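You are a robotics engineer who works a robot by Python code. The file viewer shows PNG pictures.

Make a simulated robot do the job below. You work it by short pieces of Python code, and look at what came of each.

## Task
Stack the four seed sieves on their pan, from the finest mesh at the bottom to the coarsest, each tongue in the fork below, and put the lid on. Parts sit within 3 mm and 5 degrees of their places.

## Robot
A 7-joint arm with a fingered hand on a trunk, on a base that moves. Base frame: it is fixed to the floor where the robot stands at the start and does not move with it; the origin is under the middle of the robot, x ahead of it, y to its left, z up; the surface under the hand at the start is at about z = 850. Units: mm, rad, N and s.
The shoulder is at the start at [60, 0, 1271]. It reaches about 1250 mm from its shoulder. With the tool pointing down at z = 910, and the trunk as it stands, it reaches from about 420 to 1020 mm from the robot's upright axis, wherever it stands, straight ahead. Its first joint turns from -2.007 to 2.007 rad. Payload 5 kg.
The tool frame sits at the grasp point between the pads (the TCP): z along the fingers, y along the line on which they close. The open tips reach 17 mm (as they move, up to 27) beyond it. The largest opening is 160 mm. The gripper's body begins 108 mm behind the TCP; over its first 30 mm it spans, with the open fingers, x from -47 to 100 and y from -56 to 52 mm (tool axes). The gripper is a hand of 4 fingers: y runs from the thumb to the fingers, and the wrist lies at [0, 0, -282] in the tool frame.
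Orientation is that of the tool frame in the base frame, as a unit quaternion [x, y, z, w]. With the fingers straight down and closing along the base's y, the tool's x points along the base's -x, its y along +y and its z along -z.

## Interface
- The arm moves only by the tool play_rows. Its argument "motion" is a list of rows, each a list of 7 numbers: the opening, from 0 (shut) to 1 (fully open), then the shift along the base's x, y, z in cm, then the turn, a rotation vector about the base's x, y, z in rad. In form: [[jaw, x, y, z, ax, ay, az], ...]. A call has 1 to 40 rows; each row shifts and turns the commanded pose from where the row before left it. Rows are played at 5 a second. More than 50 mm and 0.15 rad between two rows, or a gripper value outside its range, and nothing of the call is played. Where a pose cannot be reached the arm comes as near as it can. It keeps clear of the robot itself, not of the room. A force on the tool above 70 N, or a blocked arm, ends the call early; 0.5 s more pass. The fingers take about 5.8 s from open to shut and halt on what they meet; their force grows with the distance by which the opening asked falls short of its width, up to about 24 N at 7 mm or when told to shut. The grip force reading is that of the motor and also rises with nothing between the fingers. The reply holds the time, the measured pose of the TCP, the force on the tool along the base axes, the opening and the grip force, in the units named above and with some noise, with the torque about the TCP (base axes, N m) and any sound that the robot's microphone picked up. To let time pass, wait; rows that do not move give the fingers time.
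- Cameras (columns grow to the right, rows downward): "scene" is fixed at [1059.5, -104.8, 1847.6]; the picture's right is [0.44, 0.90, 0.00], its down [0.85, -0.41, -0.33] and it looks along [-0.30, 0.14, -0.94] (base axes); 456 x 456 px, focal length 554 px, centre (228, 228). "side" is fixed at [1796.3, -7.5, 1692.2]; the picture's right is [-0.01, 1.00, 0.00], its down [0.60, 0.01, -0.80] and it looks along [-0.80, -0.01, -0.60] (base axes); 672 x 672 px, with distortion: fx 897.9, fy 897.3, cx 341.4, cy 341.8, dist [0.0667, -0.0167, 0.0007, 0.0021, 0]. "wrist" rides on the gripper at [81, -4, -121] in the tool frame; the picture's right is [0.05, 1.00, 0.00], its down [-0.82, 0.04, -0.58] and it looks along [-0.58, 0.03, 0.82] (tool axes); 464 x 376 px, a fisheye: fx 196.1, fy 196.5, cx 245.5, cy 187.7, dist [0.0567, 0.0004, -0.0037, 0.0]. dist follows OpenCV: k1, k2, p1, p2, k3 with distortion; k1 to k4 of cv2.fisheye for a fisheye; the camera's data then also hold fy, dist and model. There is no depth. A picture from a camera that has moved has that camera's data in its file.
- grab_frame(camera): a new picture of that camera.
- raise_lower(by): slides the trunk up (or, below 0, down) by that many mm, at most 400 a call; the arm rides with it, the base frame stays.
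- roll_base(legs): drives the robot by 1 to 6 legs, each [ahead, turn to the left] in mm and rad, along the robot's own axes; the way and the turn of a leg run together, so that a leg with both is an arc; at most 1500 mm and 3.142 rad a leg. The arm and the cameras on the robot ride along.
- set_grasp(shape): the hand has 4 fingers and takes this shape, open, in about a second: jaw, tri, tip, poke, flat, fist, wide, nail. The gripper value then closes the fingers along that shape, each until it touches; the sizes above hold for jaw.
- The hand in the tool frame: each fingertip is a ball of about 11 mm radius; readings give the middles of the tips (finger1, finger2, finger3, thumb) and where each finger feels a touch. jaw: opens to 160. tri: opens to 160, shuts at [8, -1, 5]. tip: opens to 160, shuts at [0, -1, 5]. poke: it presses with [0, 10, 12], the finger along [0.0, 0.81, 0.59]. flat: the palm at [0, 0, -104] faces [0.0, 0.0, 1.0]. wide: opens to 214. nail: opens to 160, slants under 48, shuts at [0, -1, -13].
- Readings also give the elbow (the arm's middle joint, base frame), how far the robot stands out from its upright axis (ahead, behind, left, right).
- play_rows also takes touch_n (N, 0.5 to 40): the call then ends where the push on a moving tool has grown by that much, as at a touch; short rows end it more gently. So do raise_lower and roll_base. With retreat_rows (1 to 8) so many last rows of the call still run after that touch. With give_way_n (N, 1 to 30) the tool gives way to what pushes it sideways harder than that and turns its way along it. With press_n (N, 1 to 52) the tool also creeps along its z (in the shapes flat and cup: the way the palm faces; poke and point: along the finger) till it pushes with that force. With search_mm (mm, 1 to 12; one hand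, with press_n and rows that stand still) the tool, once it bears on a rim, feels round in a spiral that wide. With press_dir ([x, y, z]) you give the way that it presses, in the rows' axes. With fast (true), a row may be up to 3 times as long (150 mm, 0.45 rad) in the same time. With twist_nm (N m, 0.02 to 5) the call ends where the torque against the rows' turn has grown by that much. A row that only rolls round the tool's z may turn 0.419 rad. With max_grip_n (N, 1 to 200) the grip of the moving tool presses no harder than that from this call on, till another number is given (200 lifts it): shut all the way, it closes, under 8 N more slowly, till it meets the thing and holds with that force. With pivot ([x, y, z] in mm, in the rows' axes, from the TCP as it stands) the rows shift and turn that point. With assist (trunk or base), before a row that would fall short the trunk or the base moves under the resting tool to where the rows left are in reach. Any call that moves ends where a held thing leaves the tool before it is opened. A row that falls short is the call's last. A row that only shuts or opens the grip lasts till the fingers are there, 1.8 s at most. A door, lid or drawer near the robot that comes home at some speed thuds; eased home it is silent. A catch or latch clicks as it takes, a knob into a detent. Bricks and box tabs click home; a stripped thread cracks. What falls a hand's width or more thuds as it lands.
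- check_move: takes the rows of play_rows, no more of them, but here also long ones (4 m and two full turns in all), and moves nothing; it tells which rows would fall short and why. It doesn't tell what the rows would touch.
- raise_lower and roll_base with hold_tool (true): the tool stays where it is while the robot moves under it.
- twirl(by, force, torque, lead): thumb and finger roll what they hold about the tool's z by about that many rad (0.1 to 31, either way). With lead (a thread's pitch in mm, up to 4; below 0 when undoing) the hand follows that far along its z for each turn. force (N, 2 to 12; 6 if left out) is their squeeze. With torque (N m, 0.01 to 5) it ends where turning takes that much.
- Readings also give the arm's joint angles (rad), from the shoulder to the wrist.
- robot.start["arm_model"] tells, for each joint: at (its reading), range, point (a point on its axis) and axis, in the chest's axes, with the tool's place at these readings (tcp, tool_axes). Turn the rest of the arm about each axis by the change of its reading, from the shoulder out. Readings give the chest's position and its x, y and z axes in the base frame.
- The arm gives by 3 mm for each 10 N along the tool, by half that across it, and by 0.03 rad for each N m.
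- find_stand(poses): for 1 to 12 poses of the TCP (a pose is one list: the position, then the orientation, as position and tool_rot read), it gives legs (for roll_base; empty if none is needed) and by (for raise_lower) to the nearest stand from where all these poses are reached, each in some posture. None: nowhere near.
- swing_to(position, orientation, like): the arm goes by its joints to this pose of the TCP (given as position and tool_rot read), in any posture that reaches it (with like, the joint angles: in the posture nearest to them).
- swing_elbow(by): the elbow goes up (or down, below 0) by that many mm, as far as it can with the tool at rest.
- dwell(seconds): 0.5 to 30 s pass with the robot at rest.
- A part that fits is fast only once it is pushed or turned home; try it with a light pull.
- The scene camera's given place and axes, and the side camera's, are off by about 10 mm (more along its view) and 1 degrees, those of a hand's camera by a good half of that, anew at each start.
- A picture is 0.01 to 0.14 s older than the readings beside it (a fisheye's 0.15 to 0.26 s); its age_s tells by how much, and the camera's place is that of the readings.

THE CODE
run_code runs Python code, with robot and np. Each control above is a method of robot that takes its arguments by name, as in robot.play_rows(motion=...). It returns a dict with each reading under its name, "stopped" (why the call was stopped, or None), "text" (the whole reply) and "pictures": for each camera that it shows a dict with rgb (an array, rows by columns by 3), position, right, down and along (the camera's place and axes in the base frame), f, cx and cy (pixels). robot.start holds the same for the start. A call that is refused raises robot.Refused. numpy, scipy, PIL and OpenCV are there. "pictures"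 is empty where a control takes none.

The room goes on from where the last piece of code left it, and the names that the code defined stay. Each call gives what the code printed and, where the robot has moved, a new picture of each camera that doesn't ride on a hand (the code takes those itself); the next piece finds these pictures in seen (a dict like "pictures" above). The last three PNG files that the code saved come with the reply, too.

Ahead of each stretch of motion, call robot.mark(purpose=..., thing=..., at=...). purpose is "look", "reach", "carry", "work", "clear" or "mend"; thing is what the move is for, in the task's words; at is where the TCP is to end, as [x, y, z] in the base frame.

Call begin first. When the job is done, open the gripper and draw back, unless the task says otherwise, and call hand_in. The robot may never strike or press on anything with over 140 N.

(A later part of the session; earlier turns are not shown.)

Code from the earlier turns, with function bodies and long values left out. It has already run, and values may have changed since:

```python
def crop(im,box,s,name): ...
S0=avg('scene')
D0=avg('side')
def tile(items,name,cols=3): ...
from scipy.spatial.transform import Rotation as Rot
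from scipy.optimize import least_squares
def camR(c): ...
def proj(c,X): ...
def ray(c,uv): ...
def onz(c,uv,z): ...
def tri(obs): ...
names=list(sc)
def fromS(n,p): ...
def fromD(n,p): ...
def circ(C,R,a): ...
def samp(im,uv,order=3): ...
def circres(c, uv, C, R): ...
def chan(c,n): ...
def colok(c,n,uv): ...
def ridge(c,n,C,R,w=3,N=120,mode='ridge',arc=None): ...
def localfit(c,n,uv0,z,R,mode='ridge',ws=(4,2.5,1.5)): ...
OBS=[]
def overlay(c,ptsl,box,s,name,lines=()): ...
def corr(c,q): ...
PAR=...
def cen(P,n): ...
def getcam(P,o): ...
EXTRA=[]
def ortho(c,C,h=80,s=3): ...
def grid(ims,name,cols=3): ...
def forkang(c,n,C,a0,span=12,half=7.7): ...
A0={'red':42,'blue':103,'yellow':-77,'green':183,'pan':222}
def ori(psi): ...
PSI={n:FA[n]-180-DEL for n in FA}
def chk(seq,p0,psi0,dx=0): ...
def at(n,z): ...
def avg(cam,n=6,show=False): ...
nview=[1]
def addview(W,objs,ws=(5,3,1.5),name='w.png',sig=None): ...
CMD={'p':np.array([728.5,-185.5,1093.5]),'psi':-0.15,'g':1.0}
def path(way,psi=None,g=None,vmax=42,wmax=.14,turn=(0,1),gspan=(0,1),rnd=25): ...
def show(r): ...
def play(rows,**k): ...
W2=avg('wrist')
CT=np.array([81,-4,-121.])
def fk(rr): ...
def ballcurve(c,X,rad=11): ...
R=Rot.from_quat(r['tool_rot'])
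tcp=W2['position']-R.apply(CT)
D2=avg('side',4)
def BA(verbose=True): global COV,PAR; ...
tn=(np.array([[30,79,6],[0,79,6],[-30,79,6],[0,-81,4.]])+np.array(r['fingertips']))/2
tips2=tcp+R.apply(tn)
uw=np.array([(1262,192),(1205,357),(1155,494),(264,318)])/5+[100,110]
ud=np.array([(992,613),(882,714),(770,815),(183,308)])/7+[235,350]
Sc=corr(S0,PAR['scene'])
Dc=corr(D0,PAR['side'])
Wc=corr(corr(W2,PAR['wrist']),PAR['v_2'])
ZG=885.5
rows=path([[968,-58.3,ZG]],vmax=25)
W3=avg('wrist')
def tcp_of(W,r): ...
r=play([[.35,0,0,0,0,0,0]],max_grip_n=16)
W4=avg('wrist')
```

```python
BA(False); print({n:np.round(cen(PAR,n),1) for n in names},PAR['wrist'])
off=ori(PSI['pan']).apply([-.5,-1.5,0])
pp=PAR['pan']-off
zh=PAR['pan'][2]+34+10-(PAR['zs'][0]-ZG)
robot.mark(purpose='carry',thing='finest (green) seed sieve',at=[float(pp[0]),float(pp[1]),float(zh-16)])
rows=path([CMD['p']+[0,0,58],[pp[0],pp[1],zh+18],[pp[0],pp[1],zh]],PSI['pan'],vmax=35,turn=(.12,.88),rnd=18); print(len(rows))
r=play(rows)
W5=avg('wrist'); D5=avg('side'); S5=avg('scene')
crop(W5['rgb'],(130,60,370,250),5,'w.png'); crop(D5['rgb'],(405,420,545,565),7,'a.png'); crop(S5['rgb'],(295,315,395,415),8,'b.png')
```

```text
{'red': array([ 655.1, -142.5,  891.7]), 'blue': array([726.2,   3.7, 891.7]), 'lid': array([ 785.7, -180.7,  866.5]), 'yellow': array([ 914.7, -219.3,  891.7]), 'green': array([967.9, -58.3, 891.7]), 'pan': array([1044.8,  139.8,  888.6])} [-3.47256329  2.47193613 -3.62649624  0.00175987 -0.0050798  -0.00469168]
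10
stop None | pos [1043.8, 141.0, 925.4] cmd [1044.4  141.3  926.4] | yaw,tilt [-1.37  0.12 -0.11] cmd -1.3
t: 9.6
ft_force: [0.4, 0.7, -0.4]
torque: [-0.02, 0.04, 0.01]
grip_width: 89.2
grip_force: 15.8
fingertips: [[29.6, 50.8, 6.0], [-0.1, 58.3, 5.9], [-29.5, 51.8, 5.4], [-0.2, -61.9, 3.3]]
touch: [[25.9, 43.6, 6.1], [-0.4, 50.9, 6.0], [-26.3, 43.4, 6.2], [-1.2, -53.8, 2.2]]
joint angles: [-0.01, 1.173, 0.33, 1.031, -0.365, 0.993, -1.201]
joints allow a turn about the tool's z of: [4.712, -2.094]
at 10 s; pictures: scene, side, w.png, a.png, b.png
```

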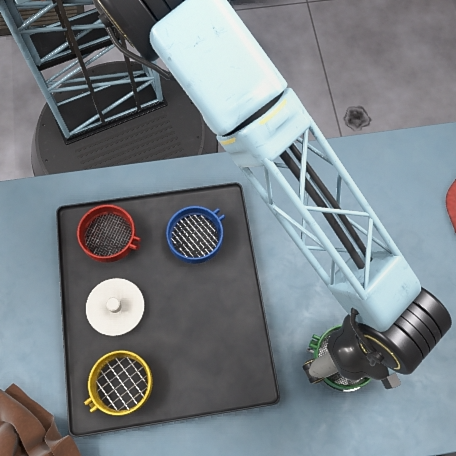

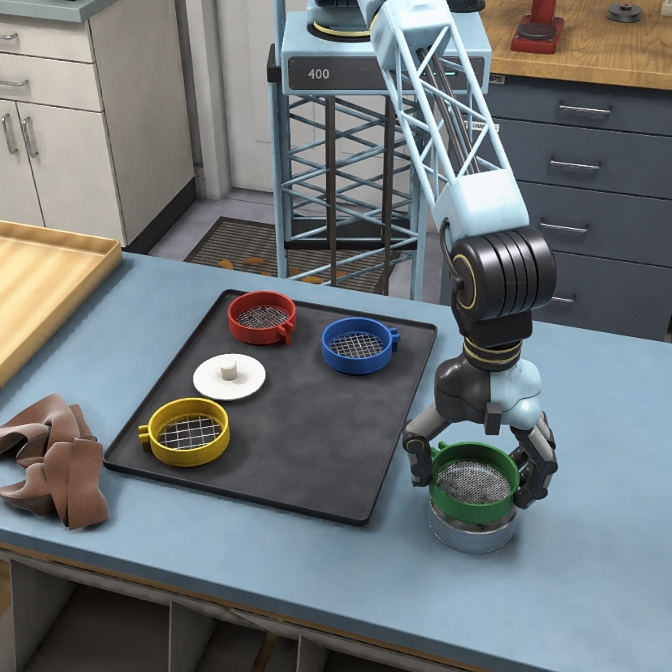

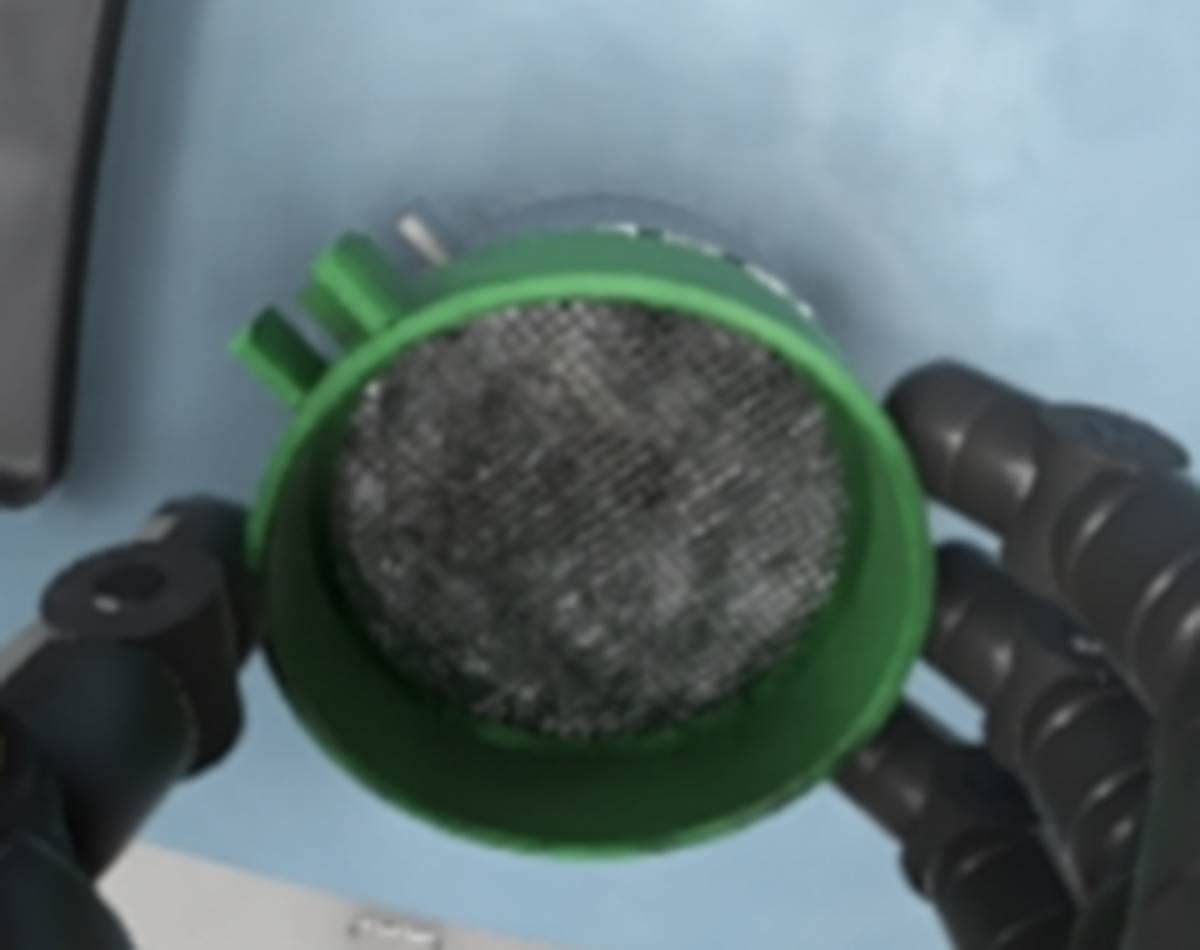

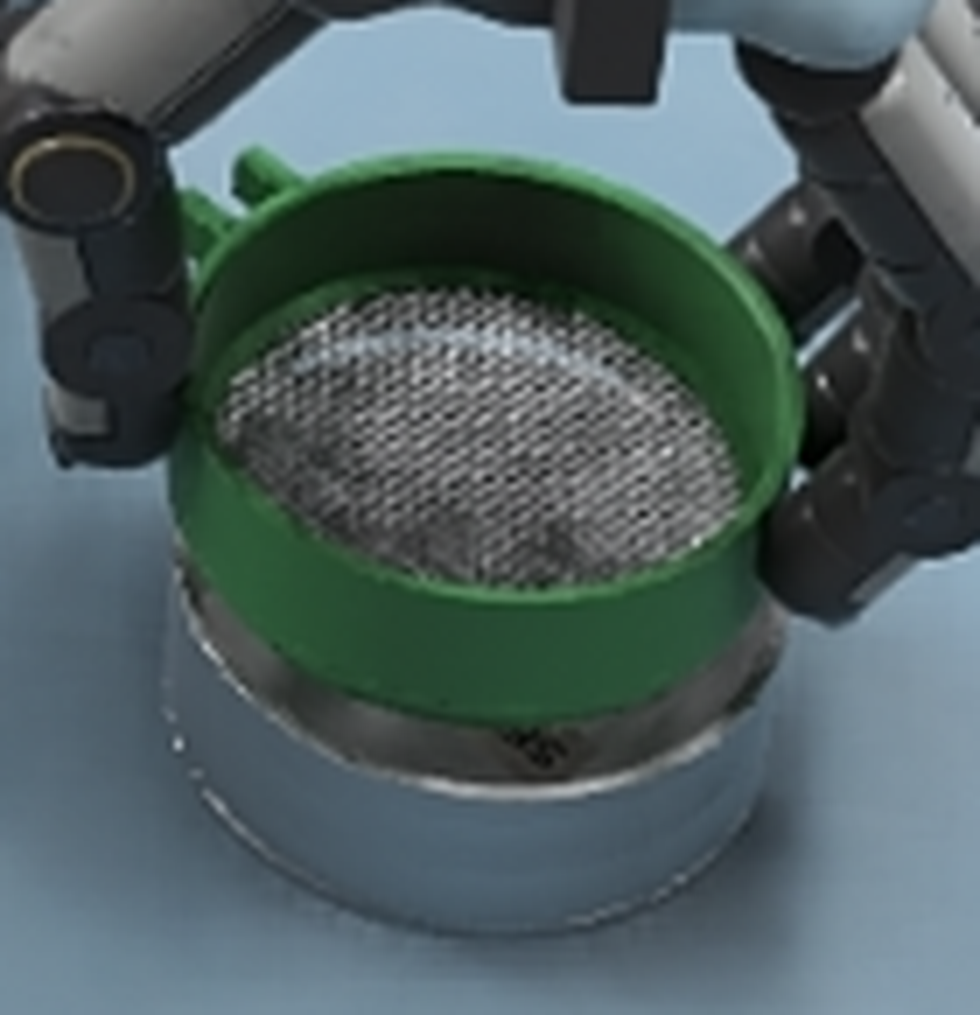

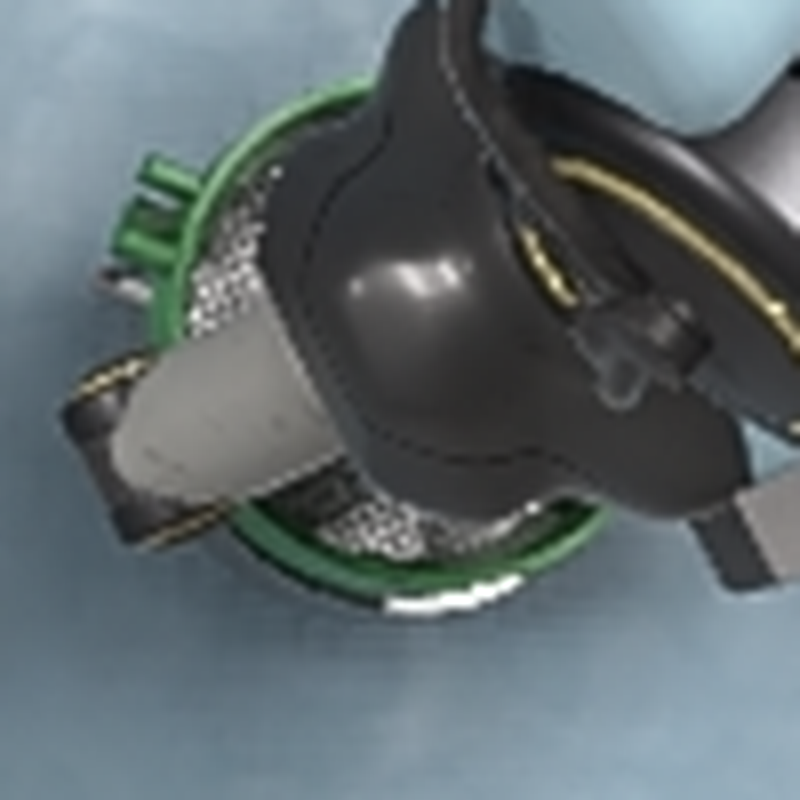

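```python
def tiltcam(c,C,t):
    # move the camera instead of tilting the circle
    Rm=Rot.from_rotvec([t[0],t[1],0]).inv(); d=dict(c); d['position']=C+Rm.apply(c['position']-C)
    for k in('right','down','along'): d[k]=Rm.apply(c[k])
    return d
def multifit(cams,col,C0,ws=(2.5,1.5,1.2),tilt=False,R=None,mode='ridge'):
    R=R or PAR['R'][0]; q=np.r_[C0,0,0] if tilt else np.array(C0,float)
    tc=lambda c,q: tiltcam(c,q[:3],q[3:]) if tilt else c
    for w in ws:
        pts=[ridge(tc(c,q),col,q[:3],R,w,N=180,mode=mode) for c in cams]
        f=lambda q:np.concatenate([circres(tc(c,q),p,q[:3],R) for c,p in zip(cams,pts) if len(p)])
        s=least_squares(f,q,loss='cauchy',f_scale=.3); q=s.x
    return q,pts,np.median(np.abs(s.fun))
def model(c,C,ang,low=True):
    a=np.linspace(0,2*np.pi,120); L=[proj(c,circ(C,52,a)),proj(c,circ(C,48.3,a))]
    an=np.radians(ang); e=np.array([np.cos(an),np.sin(an),0]); t=np.array([-np.sin(an),np.cos(an),0])
    for s in(-1,1): L.append(proj(c,np.array([C+52*e+s*5.7*t,C+64*e+s*5.7*t,C+64*e+s*9.7*t,C+51*e+s*9.7*t])))
    return L
Sc=corr(S0,PAR['scene']); Dc=corr(D0,PAR['side'])
s5=corr(S5,PAR['scene']); d5=corr(D5,PAR['side']); w5=corr(W5,PAR['wrist'])
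C0=np.array([*PAR['pan'][:2],932.])
q,pts,e=multifit([s5,d5],'green',C0); print(q,q-PAR['pan'],[len(p) for p in pts],e)
print(multifit([s5,d5],'green',C0,tilt=True)[0])
print('wrist',multifit([w5],'green',C0,ws=(4,2,1.5))[0],multifit([w5],'green',C0,ws=(4,2,1.5),tilt=True)[0],tcp_of(W5,r))
print('fork',[forkang(c,'green',q,221) for c in (s5,d5,w5)])
overlay(D5,[pts[1]],(405,420,545,565),7,'a.png',model(d5,q,220.7)+model(d5,PAR['pan'],220.7))
overlay(S5,[pts[0]],(295,315,395,415),9,'b.png',model(s5,q,220.7)+model(s5,PAR['pan'],220.7))
overlay(W5,[],(130,60,370,250),5,'w.png',model(w5,q,220.7)+model(w5,PAR['pan'],220.7))
```

```text
[1041.56268064  137.04862236  931.70375112] [-3.27007689 -2.70846059 43.0628967 ] [59, 159] 0.20959887073416206
[1041.54139234  137.13099319  931.69437398   -0.00307213    0.0008836 ]
wrist [1044.20781093  139.77464307  933.04803482] [1044.08114864  139.73760611  933.40222004    0.00319193    0.00704019] [1043.82762317  141.71590088  926.53235648]
fork [(np.float64(219.8), 167), (np.float64(216.8), 175), (np.float64(220.8), 114)]
at 10 s; pictures: a.png, b.png, w.png
```

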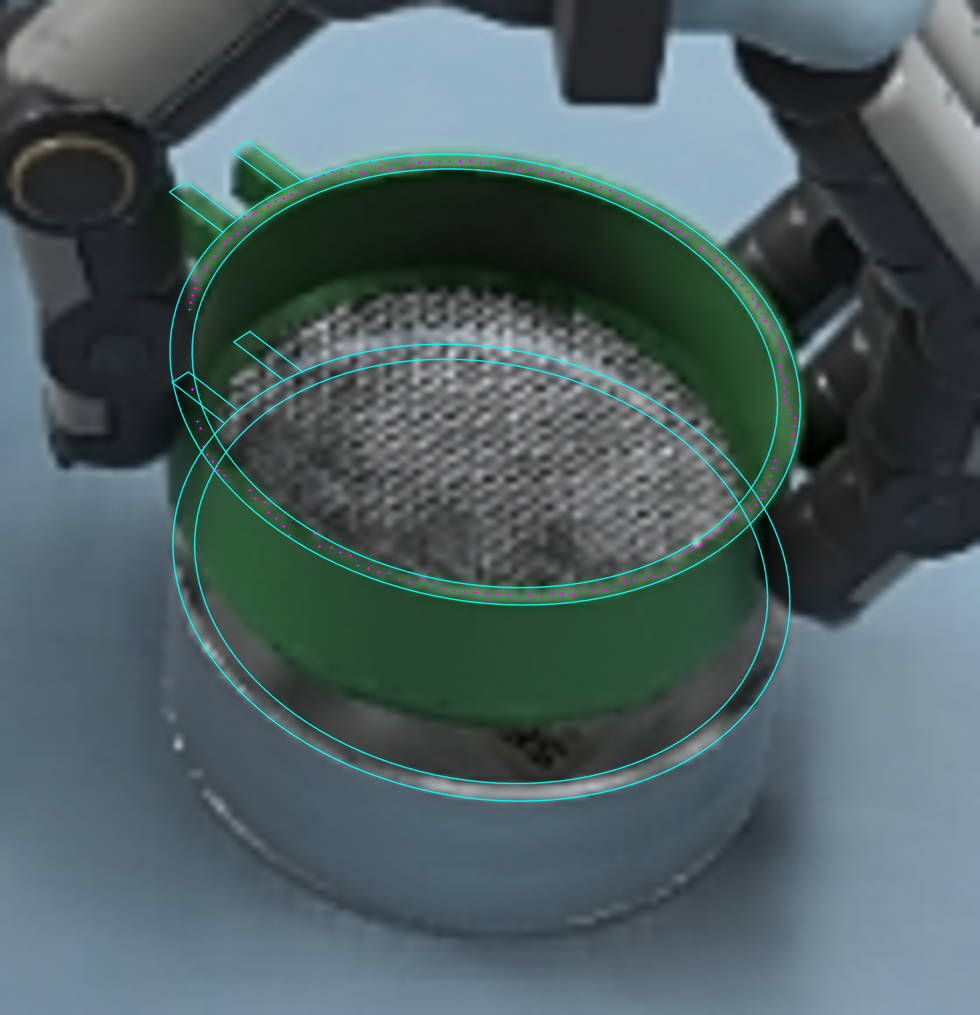

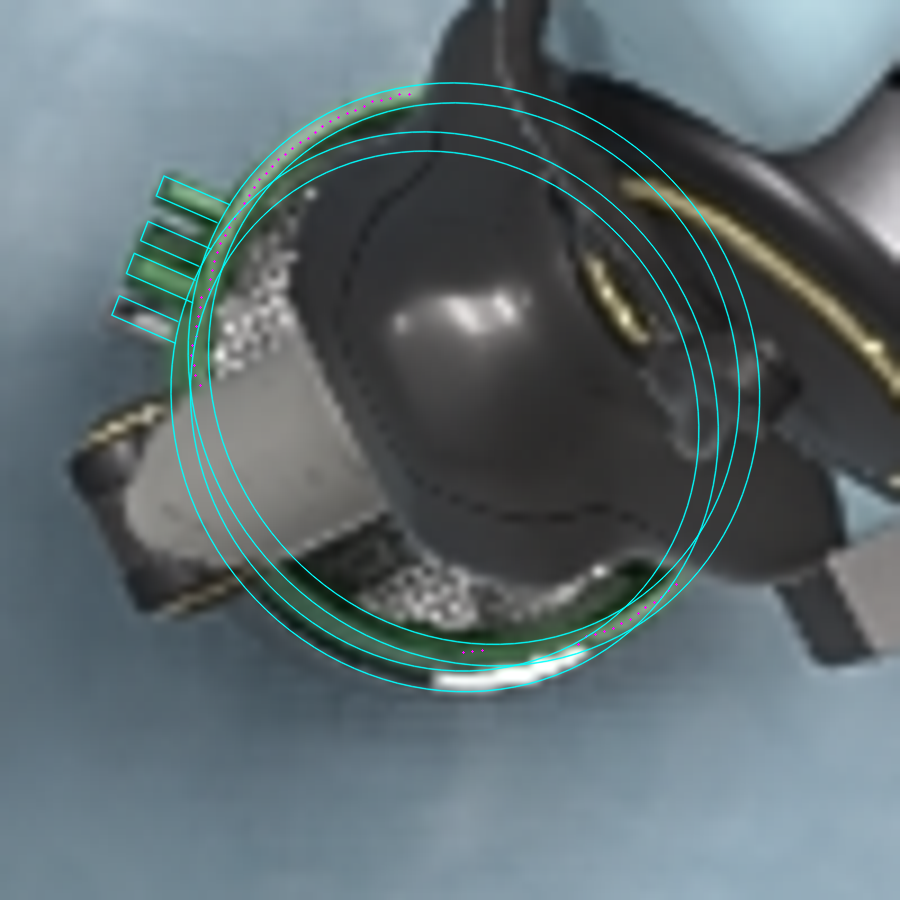

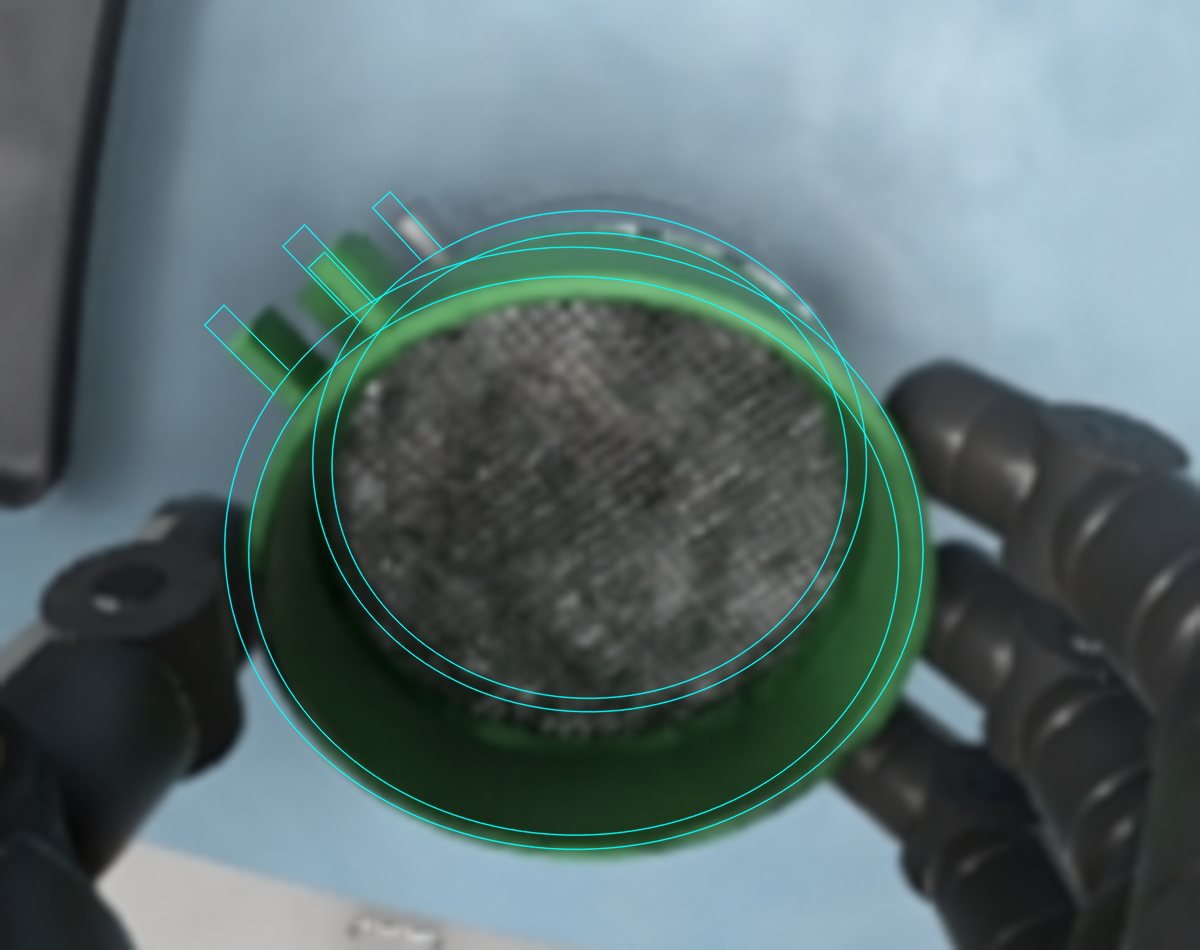

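```python
def addheld(key,col,S,D,W,C0):
    s=corr(S,PAR['scene']); d=corr(D,PAR['side']); w=corr(W,PAR['wrist'])
    q,pts,e=multifit([s,d],col,C0); qw,pw,ew=multifit([w],col,C0,ws=(5,3,2,1.5))
    v='v_%d'%nview[0]; nview[0]+=1; PAR[v]=np.zeros(6); PAR[key]=q
    if len(pts[0])>10: OBS.append(dict(cam='scene',c=S,n=key,pts=pts[0],mode='ridge',sig=1.))
    OBS.append(dict(cam='side',c=D,n=key,pts=pts[1],mode='ridge',sig=1.))
    OBS.append(dict(cam='wrist',c=W,n=key,pts=pw[0],mode='ridge',view=v,sig=2.))
    return v
v=addheld('green_h','green',S5,D5,W5,q+[1,1,0]); BA()
print(PAR['green_h']-PAR['pan'])
w5=corr(corr(W5,PAR['wrist']),PAR[v])
overlay(W5,[],(165,85,315,165),9,'w.png',model(w5,PAR['green_h'],220.7)+model(w5,PAR['pan'],220.7)+[proj(w5,circ(PAR['pan']-[0,0,32],52,np.linspace(2.6,3.7,30)))])
print('fork',[forkang(c,'green',PAR['green_h'],221) for c in (corr(S5,PAR['scene']),w5)])
```

```text
cost 60.31034834226952 1839
scene [-1.5476 -8.6653 -3.8984  0.0103  0.0157 -0.01  ] +- [3.922 3.957 2.269 0.004 0.004 0.003]
side [-7.0548 -4.535   3.1942 -0.0058  0.0071  0.0052] +- [2.49  1.756 2.862 0.001 0.002 0.002]
wrist [-3.5741  2.2949 -4.371   0.0016 -0.0053 -0.004 ] +- [0.726 0.695 0.925 0.002 0.002 0.002]
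zs [891.8] +- [0.9]
R [50.3] +- [0.1]
Ro [52.3] +- [0.4]
Rl [52.6] +- [0.2]
red [ 654.6 -142.3] +- [0.9 0.9]
blue [726.1   4.4] +- [0.9 0.8]
yellow [ 914.9 -219.4] +- [0.9 0.7]
green [968.3 -58. ] +- [0.8 0.6]
lid [ 785.6 -180.6  866.5] +- [0.9 0.8 1. ]
pan [1045.6  140.6  888.8] +- [1.  0.8 1. ]
v_0 [-0.2596 -1.7796 -1.5223  0.0003 -0.0004 -0.0018] +- [0.873 0.832 0.836 0.002 0.002 0.002]
v_1 [ 0.5828  1.0559  1.9563  0.0006 -0.0004  0.0008] +- [0.793 0.776 0.713 0.002 0.002 0.002]
v_2 [ 0.2368  0.7322  0.3013 -0.0011  0.0022  0.0004] +- [0.644 0.655 0.612 0.002 0.002 0.002]
v_3 [ 0.503   1.2153 -0.5371 -0.0005 -0.0009  0.    ] +- [0.635 0.632 0.632 0.002 0.002 0.002]
v_4 [-1.2934 -1.3507 -0.2035  0.001  -0.001  -0.0001] +- [0.807 0.835 0.846 0.002 0.002 0.002]
green_h [1042.5  137.8  932.3] +- [0.9 0.8 1. ]
[-3.06810807 -2.78187986 43.53106287]
fork [(np.float64(219.8), 172), (np.float64(220.4), 179)]
at 10 s; pictures: w.png
```

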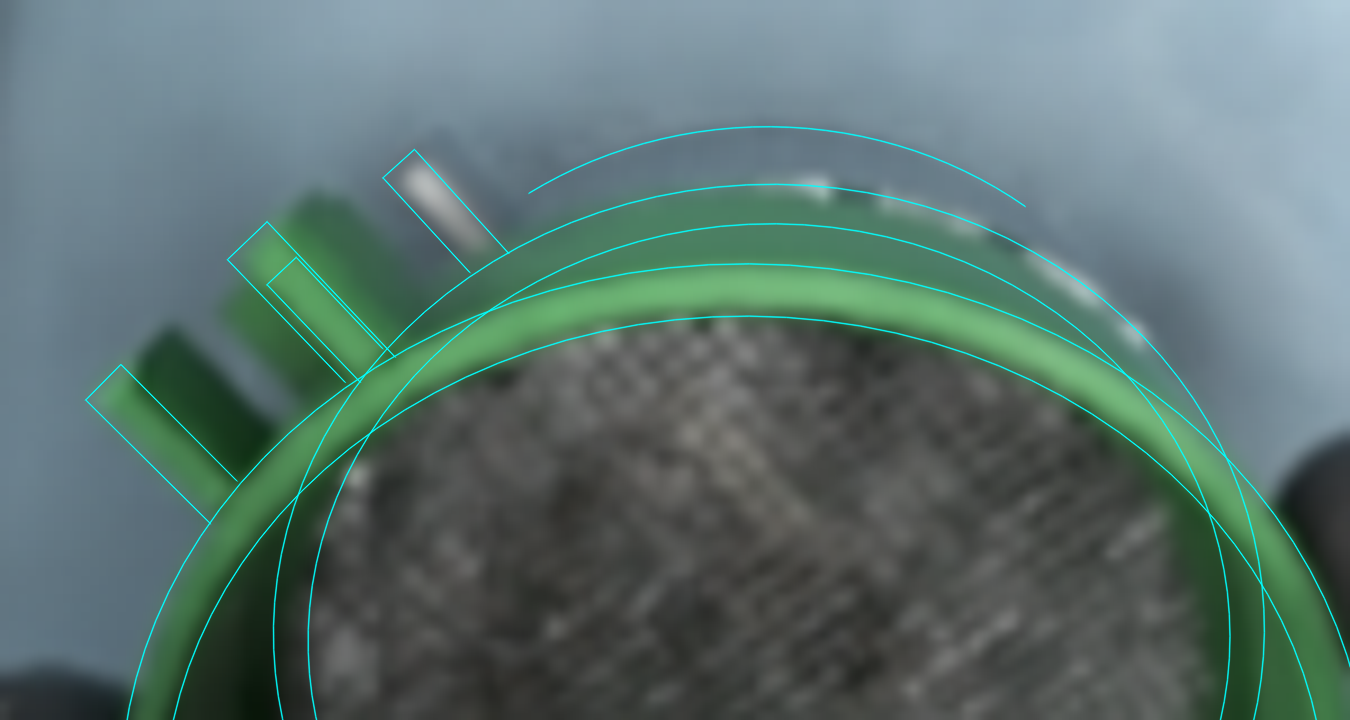

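```python
r=play(path([CMD['p']+[3.0,2.7,-6]],CMD['psi']+.5))
def measure(col,ref,C0,ang=220.7,pics=True):
    global Sx,Dx,Wx
    Wx=avg('wrist',4); Dx=avg('side'); Sx=avg('scene')
    s=corr(Sx,PAR['scene']); d=corr(Dx,PAR['side']); w=corr(Wx,PAR['wrist'])
    q,pts,e=multifit([s,d],col,C0); qt=multifit([s,d],col,q,tilt=True)[0]
    print('fixed',np.round(q,1),'minus ref',np.round(q-ref,2),[len(p) for p in pts],round(e,2),'tilt',np.round(np.degrees(qt[3:]),2))
    try:
        qw=multifit([w],col,q,ws=(5,3,2,1.5))[0]; qwt=multifit([w],col,qw,tilt=True)[0]
        print('wrist',np.round(qw,1),'tilt',np.round(np.degrees(qwt[3:]),2))
    except Exception as ex: qw=q; print('wrist fit failed')
    print('fork',[forkang(c,col,Q,ang) for c,Q in ((s,q),(d,q),(w,qw))])
    if pics:
        u=proj(d,q)[0].astype(int); overlay(Dx,[pts[1]],(u[0]-65,u[1]-50,u[0]+65,u[1]+85),7,'a.png',model(d,q,ang)+model(d,ref,ang))
        u=proj(s,q)[0].astype(int); overlay(Sx,[pts[0]],(u[0]-52,u[1]-45,u[0]+45,u[1]+52),8,'b.png',model(s,q,ang)+model(s,ref,ang))
        overlay(Wx,[],(130,60,370,250),4,'w.png',model(w,qw,ang)+model(w,ref+qw-q,ang))
    return q
q=measure('green',PAR['pan'],PAR['green_h']+[3,2.7,-6])
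```

```text
stop None | pos [1046.3, 144.4, 920.2] cmd [1047.4  144.   920.4] | yaw,tilt [-0.8   0.23  0.12] cmd -0.8
t: 10.4
ft_force: [0.3, -0.3, -0.8]
torque: [0.07, -0.02, 0.01]
grip_width: 89.2
grip_force: 15.8
fingertips: [[29.6, 50.8, 6.0], [-0.1, 58.3, 5.9], [-29.5, 51.8, 5.4], [-0.2, -61.9, 3.3]]
touch: [[26.2, 42.8, 6.0], [0.3, 49.6, 5.6], [-26.3, 43.6, 5.6], [-1.0, -53.3, 2.2]]
joint angles: [-0.016, 1.19, 0.332, 1.007, -0.367, 0.998, -1.21]
joints allow a turn about the tool's z of: [4.712, -2.094]
fixed [1046.3  141.3  926.5] minus ref [ 0.68  0.63 37.66] [64, 143] 0.2 tilt [-0.94  0.19]
wrist [1047.4  141.9  923.9] tilt [-0.47  0.77]
fork [(np.float64(220.7), 161), (np.float64(217.4), 174), (np.float64(221.6), 169)]
at 10 s; pictures: scene, side, a.png, b.png, w.png
```

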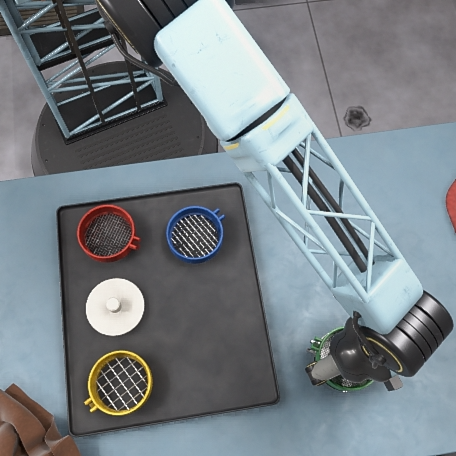

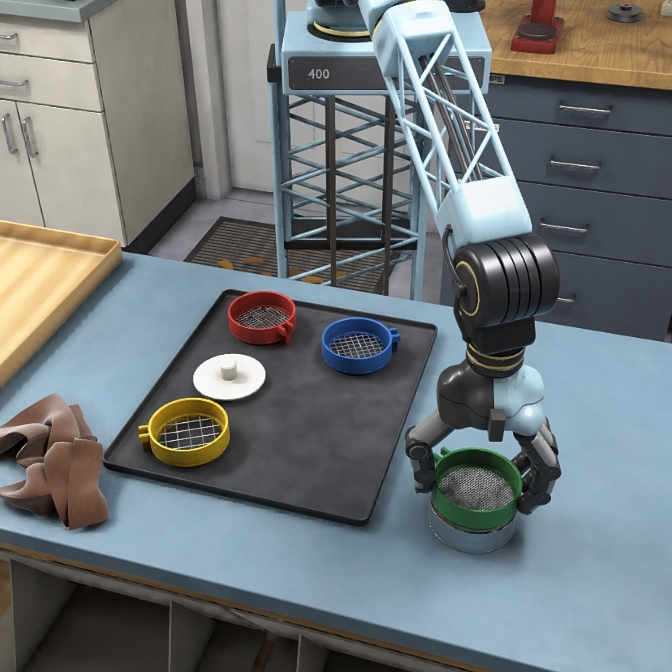

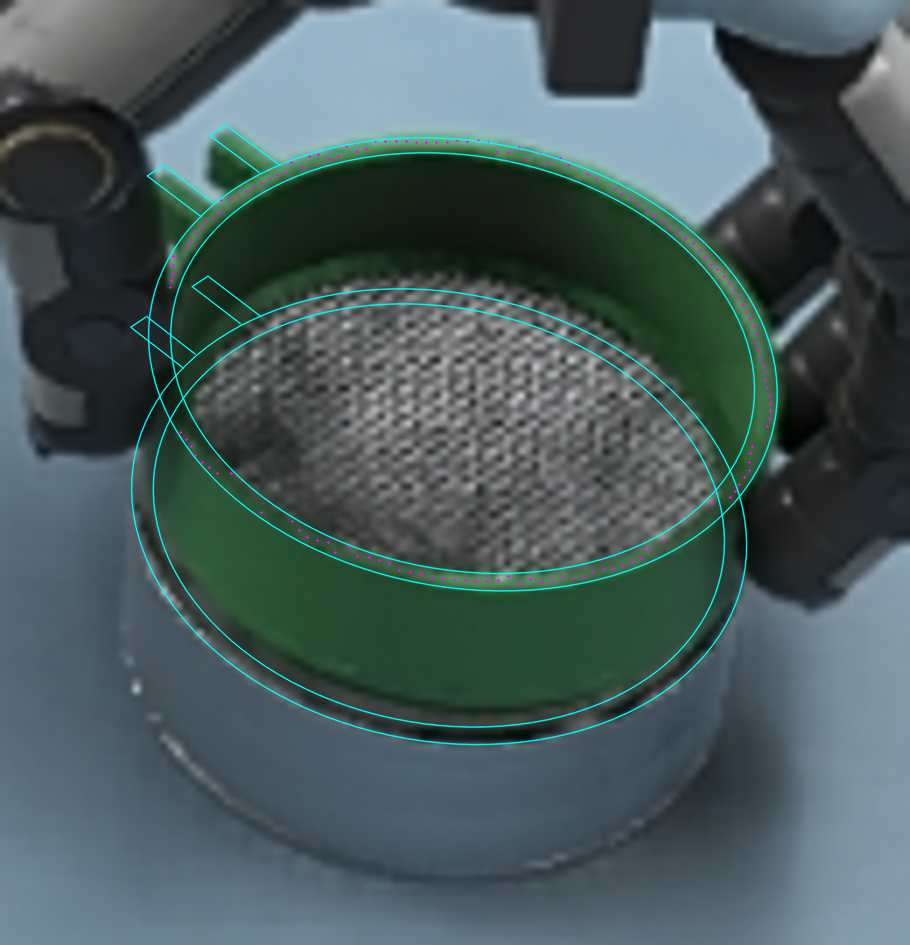

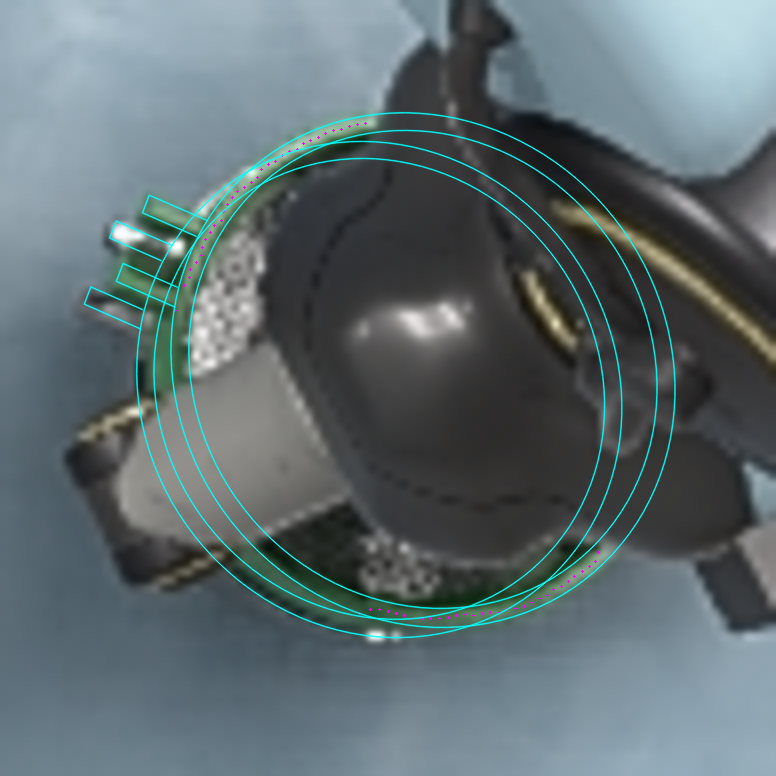

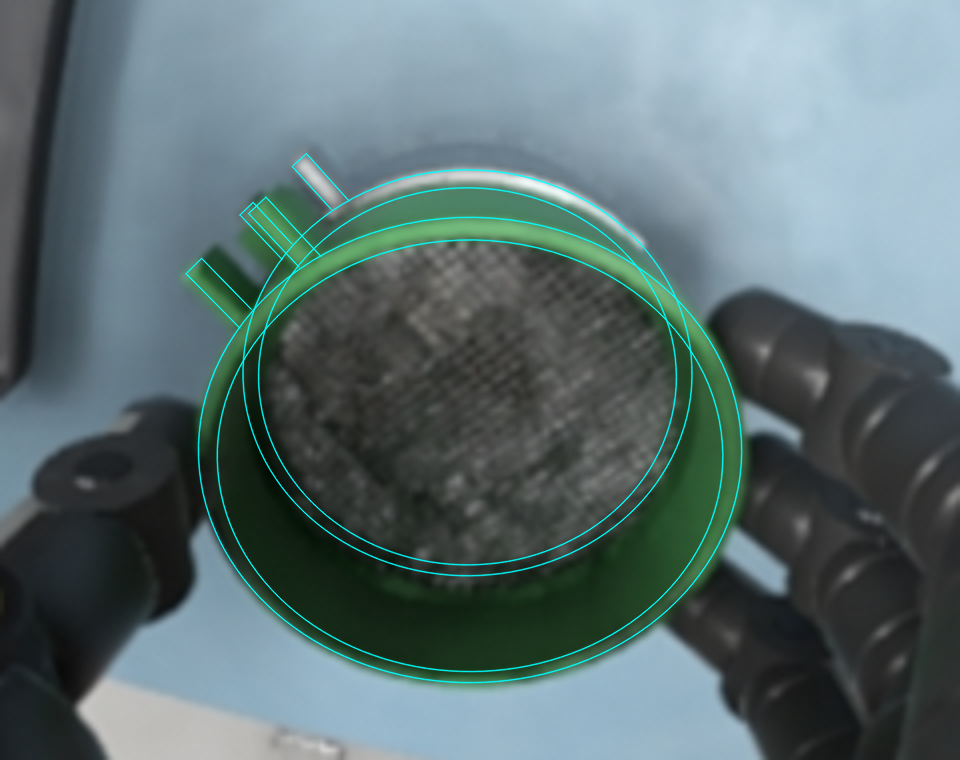

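```python
def lower(d,dxy=(0,0),dpsi=0,tn=3,step=2.):
    n=int(np.ceil(d/step)); g=CMD['g']; p0=CMD['p'].copy()
    rows=[[g,0,0,-d/n/10,0,0,0] for i in range(n)]
    for i in range(2): rows[i][1]=dxy[0]/20; rows[i][2]=dxy[1]/20; rows[i][6]=np.radians(dpsi)/2
    r=play([[float(x) for x in w] for w in rows],touch_n=tn)
    if r['stopped']: CMD['p'][2]=r['position'][2]
    return r
r=lower(14,(-.5,-.4))
q=measure('green',PAR['pan'],np.array([*PAR['pan'][:2],r['position'][2]+6.3]))
```

```text
stop stopped in row 7: the force on the tool changed by as much as was asked; the commanded pose now lies on the row's line, as far along as the tool got | pos [1047.4, 143.9, 909.4] cmd [1046.9  143.6  906.4] | yaw,tilt [-0.8   0.23  0.  ] cmd -0.8
t: 12.4
ft_force: [-0.3, 0.6, 0.7]
torque: [-0.04, -0.02, -0.01]
grip_width: 89.1
grip_force: 16.4
fingertips: [[29.6, 50.8, 6.0], [-0.1, 58.3, 5.9], [-29.5, 50.3, 6.5], [-0.1, -62.5, 3.6]]
touch: [[26.7, 43.0, 5.7], [0.2, 50.2, 5.7], [-25.7, 43.2, 6.1], [-0.5, -53.5, 1.5]]
joint angles: [-0.016, 1.203, 0.328, 1.009, -0.368, 0.986, -1.21]
joints allow a turn about the tool's z of: [4.712, -1.92]
stopped in row 7: the force on the tool changed by as much as was asked; the commanded pose now lies on the row's line, as far along as the tool got
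fixed [1045.4  140.3  915.8] minus ref [-0.25 -0.35 27.05] [77, 147] 0.21 tilt [-0.55 -0.04]
wrist [1047.2  140.3  913.3] tilt [-1.05  0.31]
fork [(np.float64(211.6), 158), (np.float64(217.0), 175), (np.float64(221.2), 155)]
at 12 s; pictures: scene, side, a.png, b.png, w.png
```

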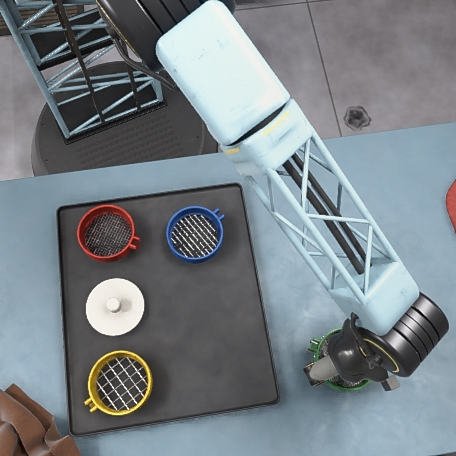

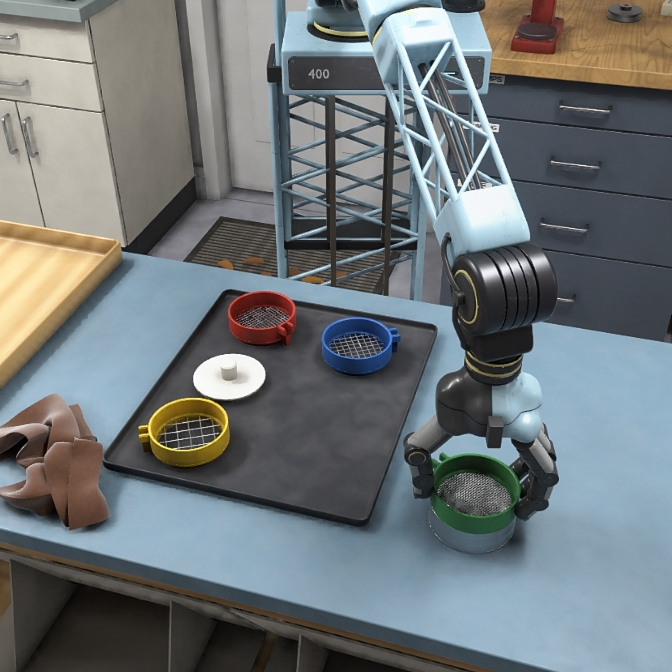

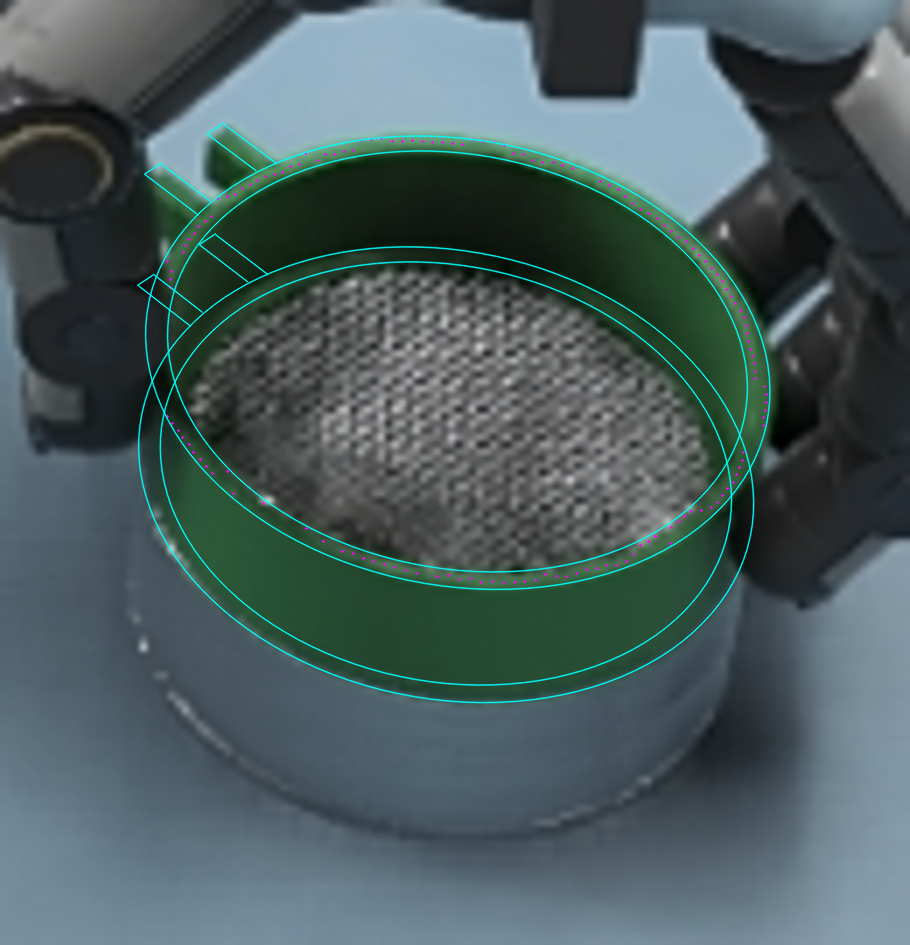

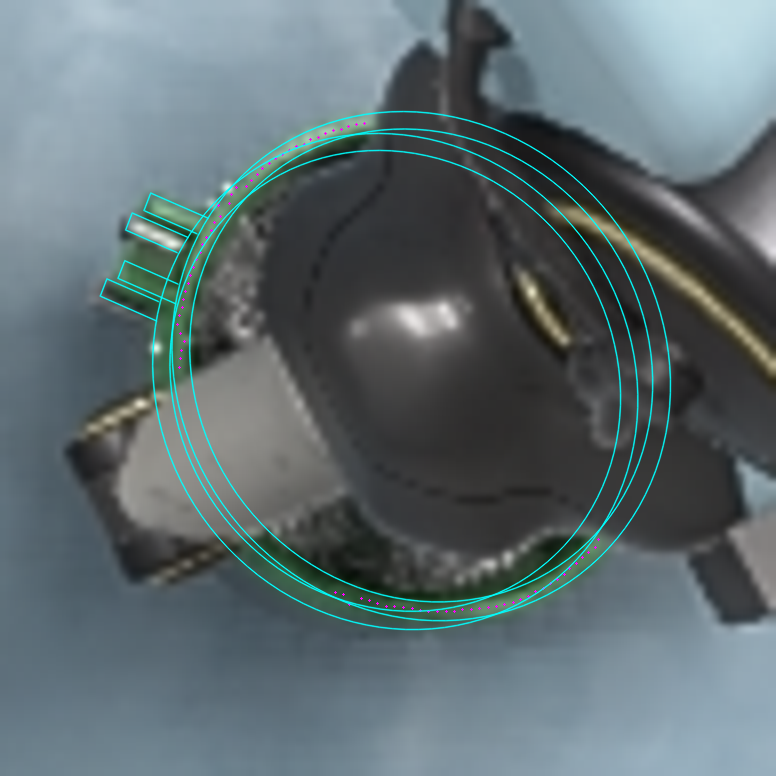

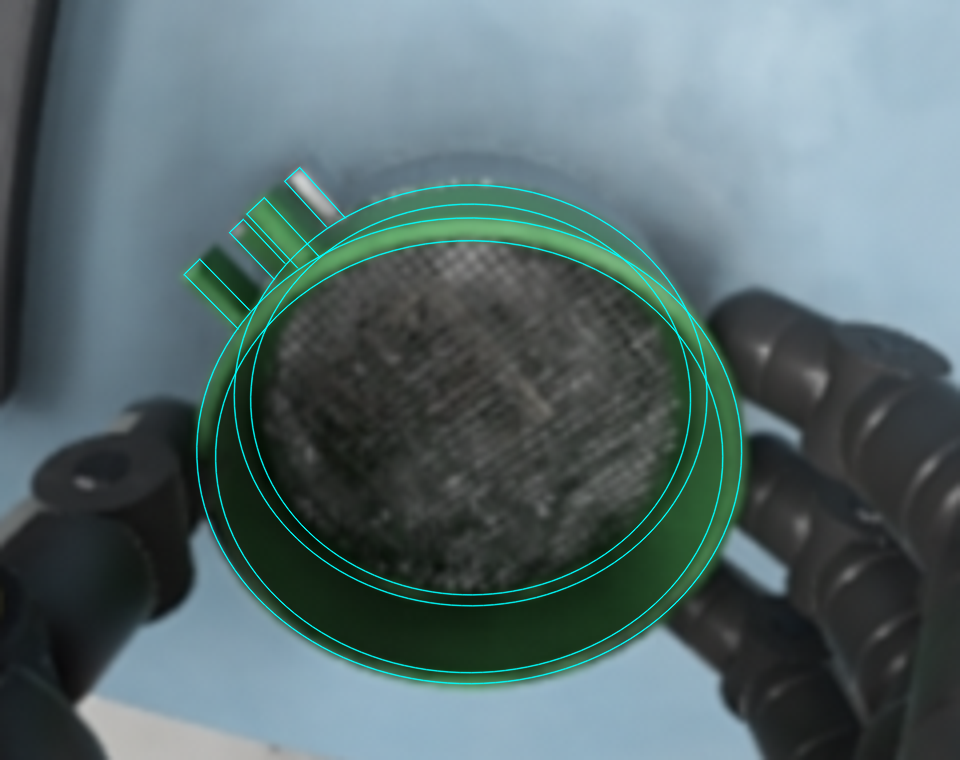

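```python
def F(p): return [float(x) for x in p]
def release(thing,up=45):
    robot.mark(purpose='clear',thing=thing,at=F(CMD['p']+[0,0,up]))
    rows=[[.85,0,0,0,0,0,0]]; CMD['g']=.85
    return play(rows+path([CMD['p']+[0,0,up]],vmax=30))
def reach(n,thing):
    t=np.array([*PAR[n][:2],ZG])-ori(PSI[n]).apply([-.3,-1.5,0])
    robot.mark(purpose='reach',thing=thing,at=F(t))
    d=t-CMD['p']; d[2]=0; d/=np.linalg.norm(d)
    rows=path([CMD['p']+d*170+[0,0,5],t+[0,0,62],t],PSI[n],turn=(0.0,.85),rnd=25,vmax=38); print(len(rows))
    c=robot.check_move(motion=rows)['text']
    if not c.startswith('every row'): print(c); return
    return play(rows)
r=release('finest (green) seed sieve')
r=reach('red','second finest (red) seed sieve')
W6=avg('wrist'); addview(W6,['red'],ws=(6,3,1.5),name='c.png')
G=measure('green',PAR['pan'],q,pics=False)
def stackpics(C):
    u=proj(corr(Dx,PAR['side']),C)[0].astype(int); crop(Dx['rgb'],(405,u[1]-55,550,565),6,'a.png')
    crop(Sx['rgb'],(295,305,405,405),7,'b.png')
stackpics(G)
```

```text
stop None | pos [1047.5, 144.0, 954.8] cmd [1046.9  143.6  954.4] | yaw,tilt [-0.8   0.11  0.12] cmd -0.8
t: 15.0
ft_force: [0.5, 0.3, 0.1]
torque: [0.0, -0.01, 0.05]
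grip_width: 137.6
grip_force: 0.1
fingertips: [[29.8, 78.2, 7.3], [0.1, 79.4, 8.2], [-29.7, 78.0, 6.6], [-0.1, -80.7, 3.9]]
joint angles: [-0.01, 1.145, 0.337, 1.021, -0.358, 1.028, -1.213]
joints allow a turn about the tool's z of: [4.712, -1.92]
26
stop None | pos [656.4, -144.6, 884.4] cmd [ 654.9 -143.8  885.5] | yaw,tilt [-178.62    0.11   -0.23] cmd -178.6
t: 20.7
ft_force: [-0.1, -0.5, -0.3]
torque: [0.0, -0.01, 0.0]
grip_width: 137.6
grip_force: 0.2
fingertips: [[29.8, 78.2, 7.3], [0.1, 79.4, 8.2], [-29.7, 78.0, 6.6], [-0.1, -80.7, 3.9]]
joint angles: [0.12, 0.75, -0.194, 2.213, 0.595, 0.227, 0.698]
joints allow a turn about the tool's z of: [2.967, -5.411]
red [2.8 1.2 0. ] 49.49 94 0.32
fixed [1045.5  140.5  916.1] minus ref [-0.08 -0.12 27.33] [179, 178] 0.19 tilt [-0.11 -0.22]
wrist fit failed
fork [(np.float64(227.2), 284), (np.float64(219.0), 136), (np.float64(220.5), 1)]
at 21 s; pictures: scene, side, c.png, a.png, b.png
```

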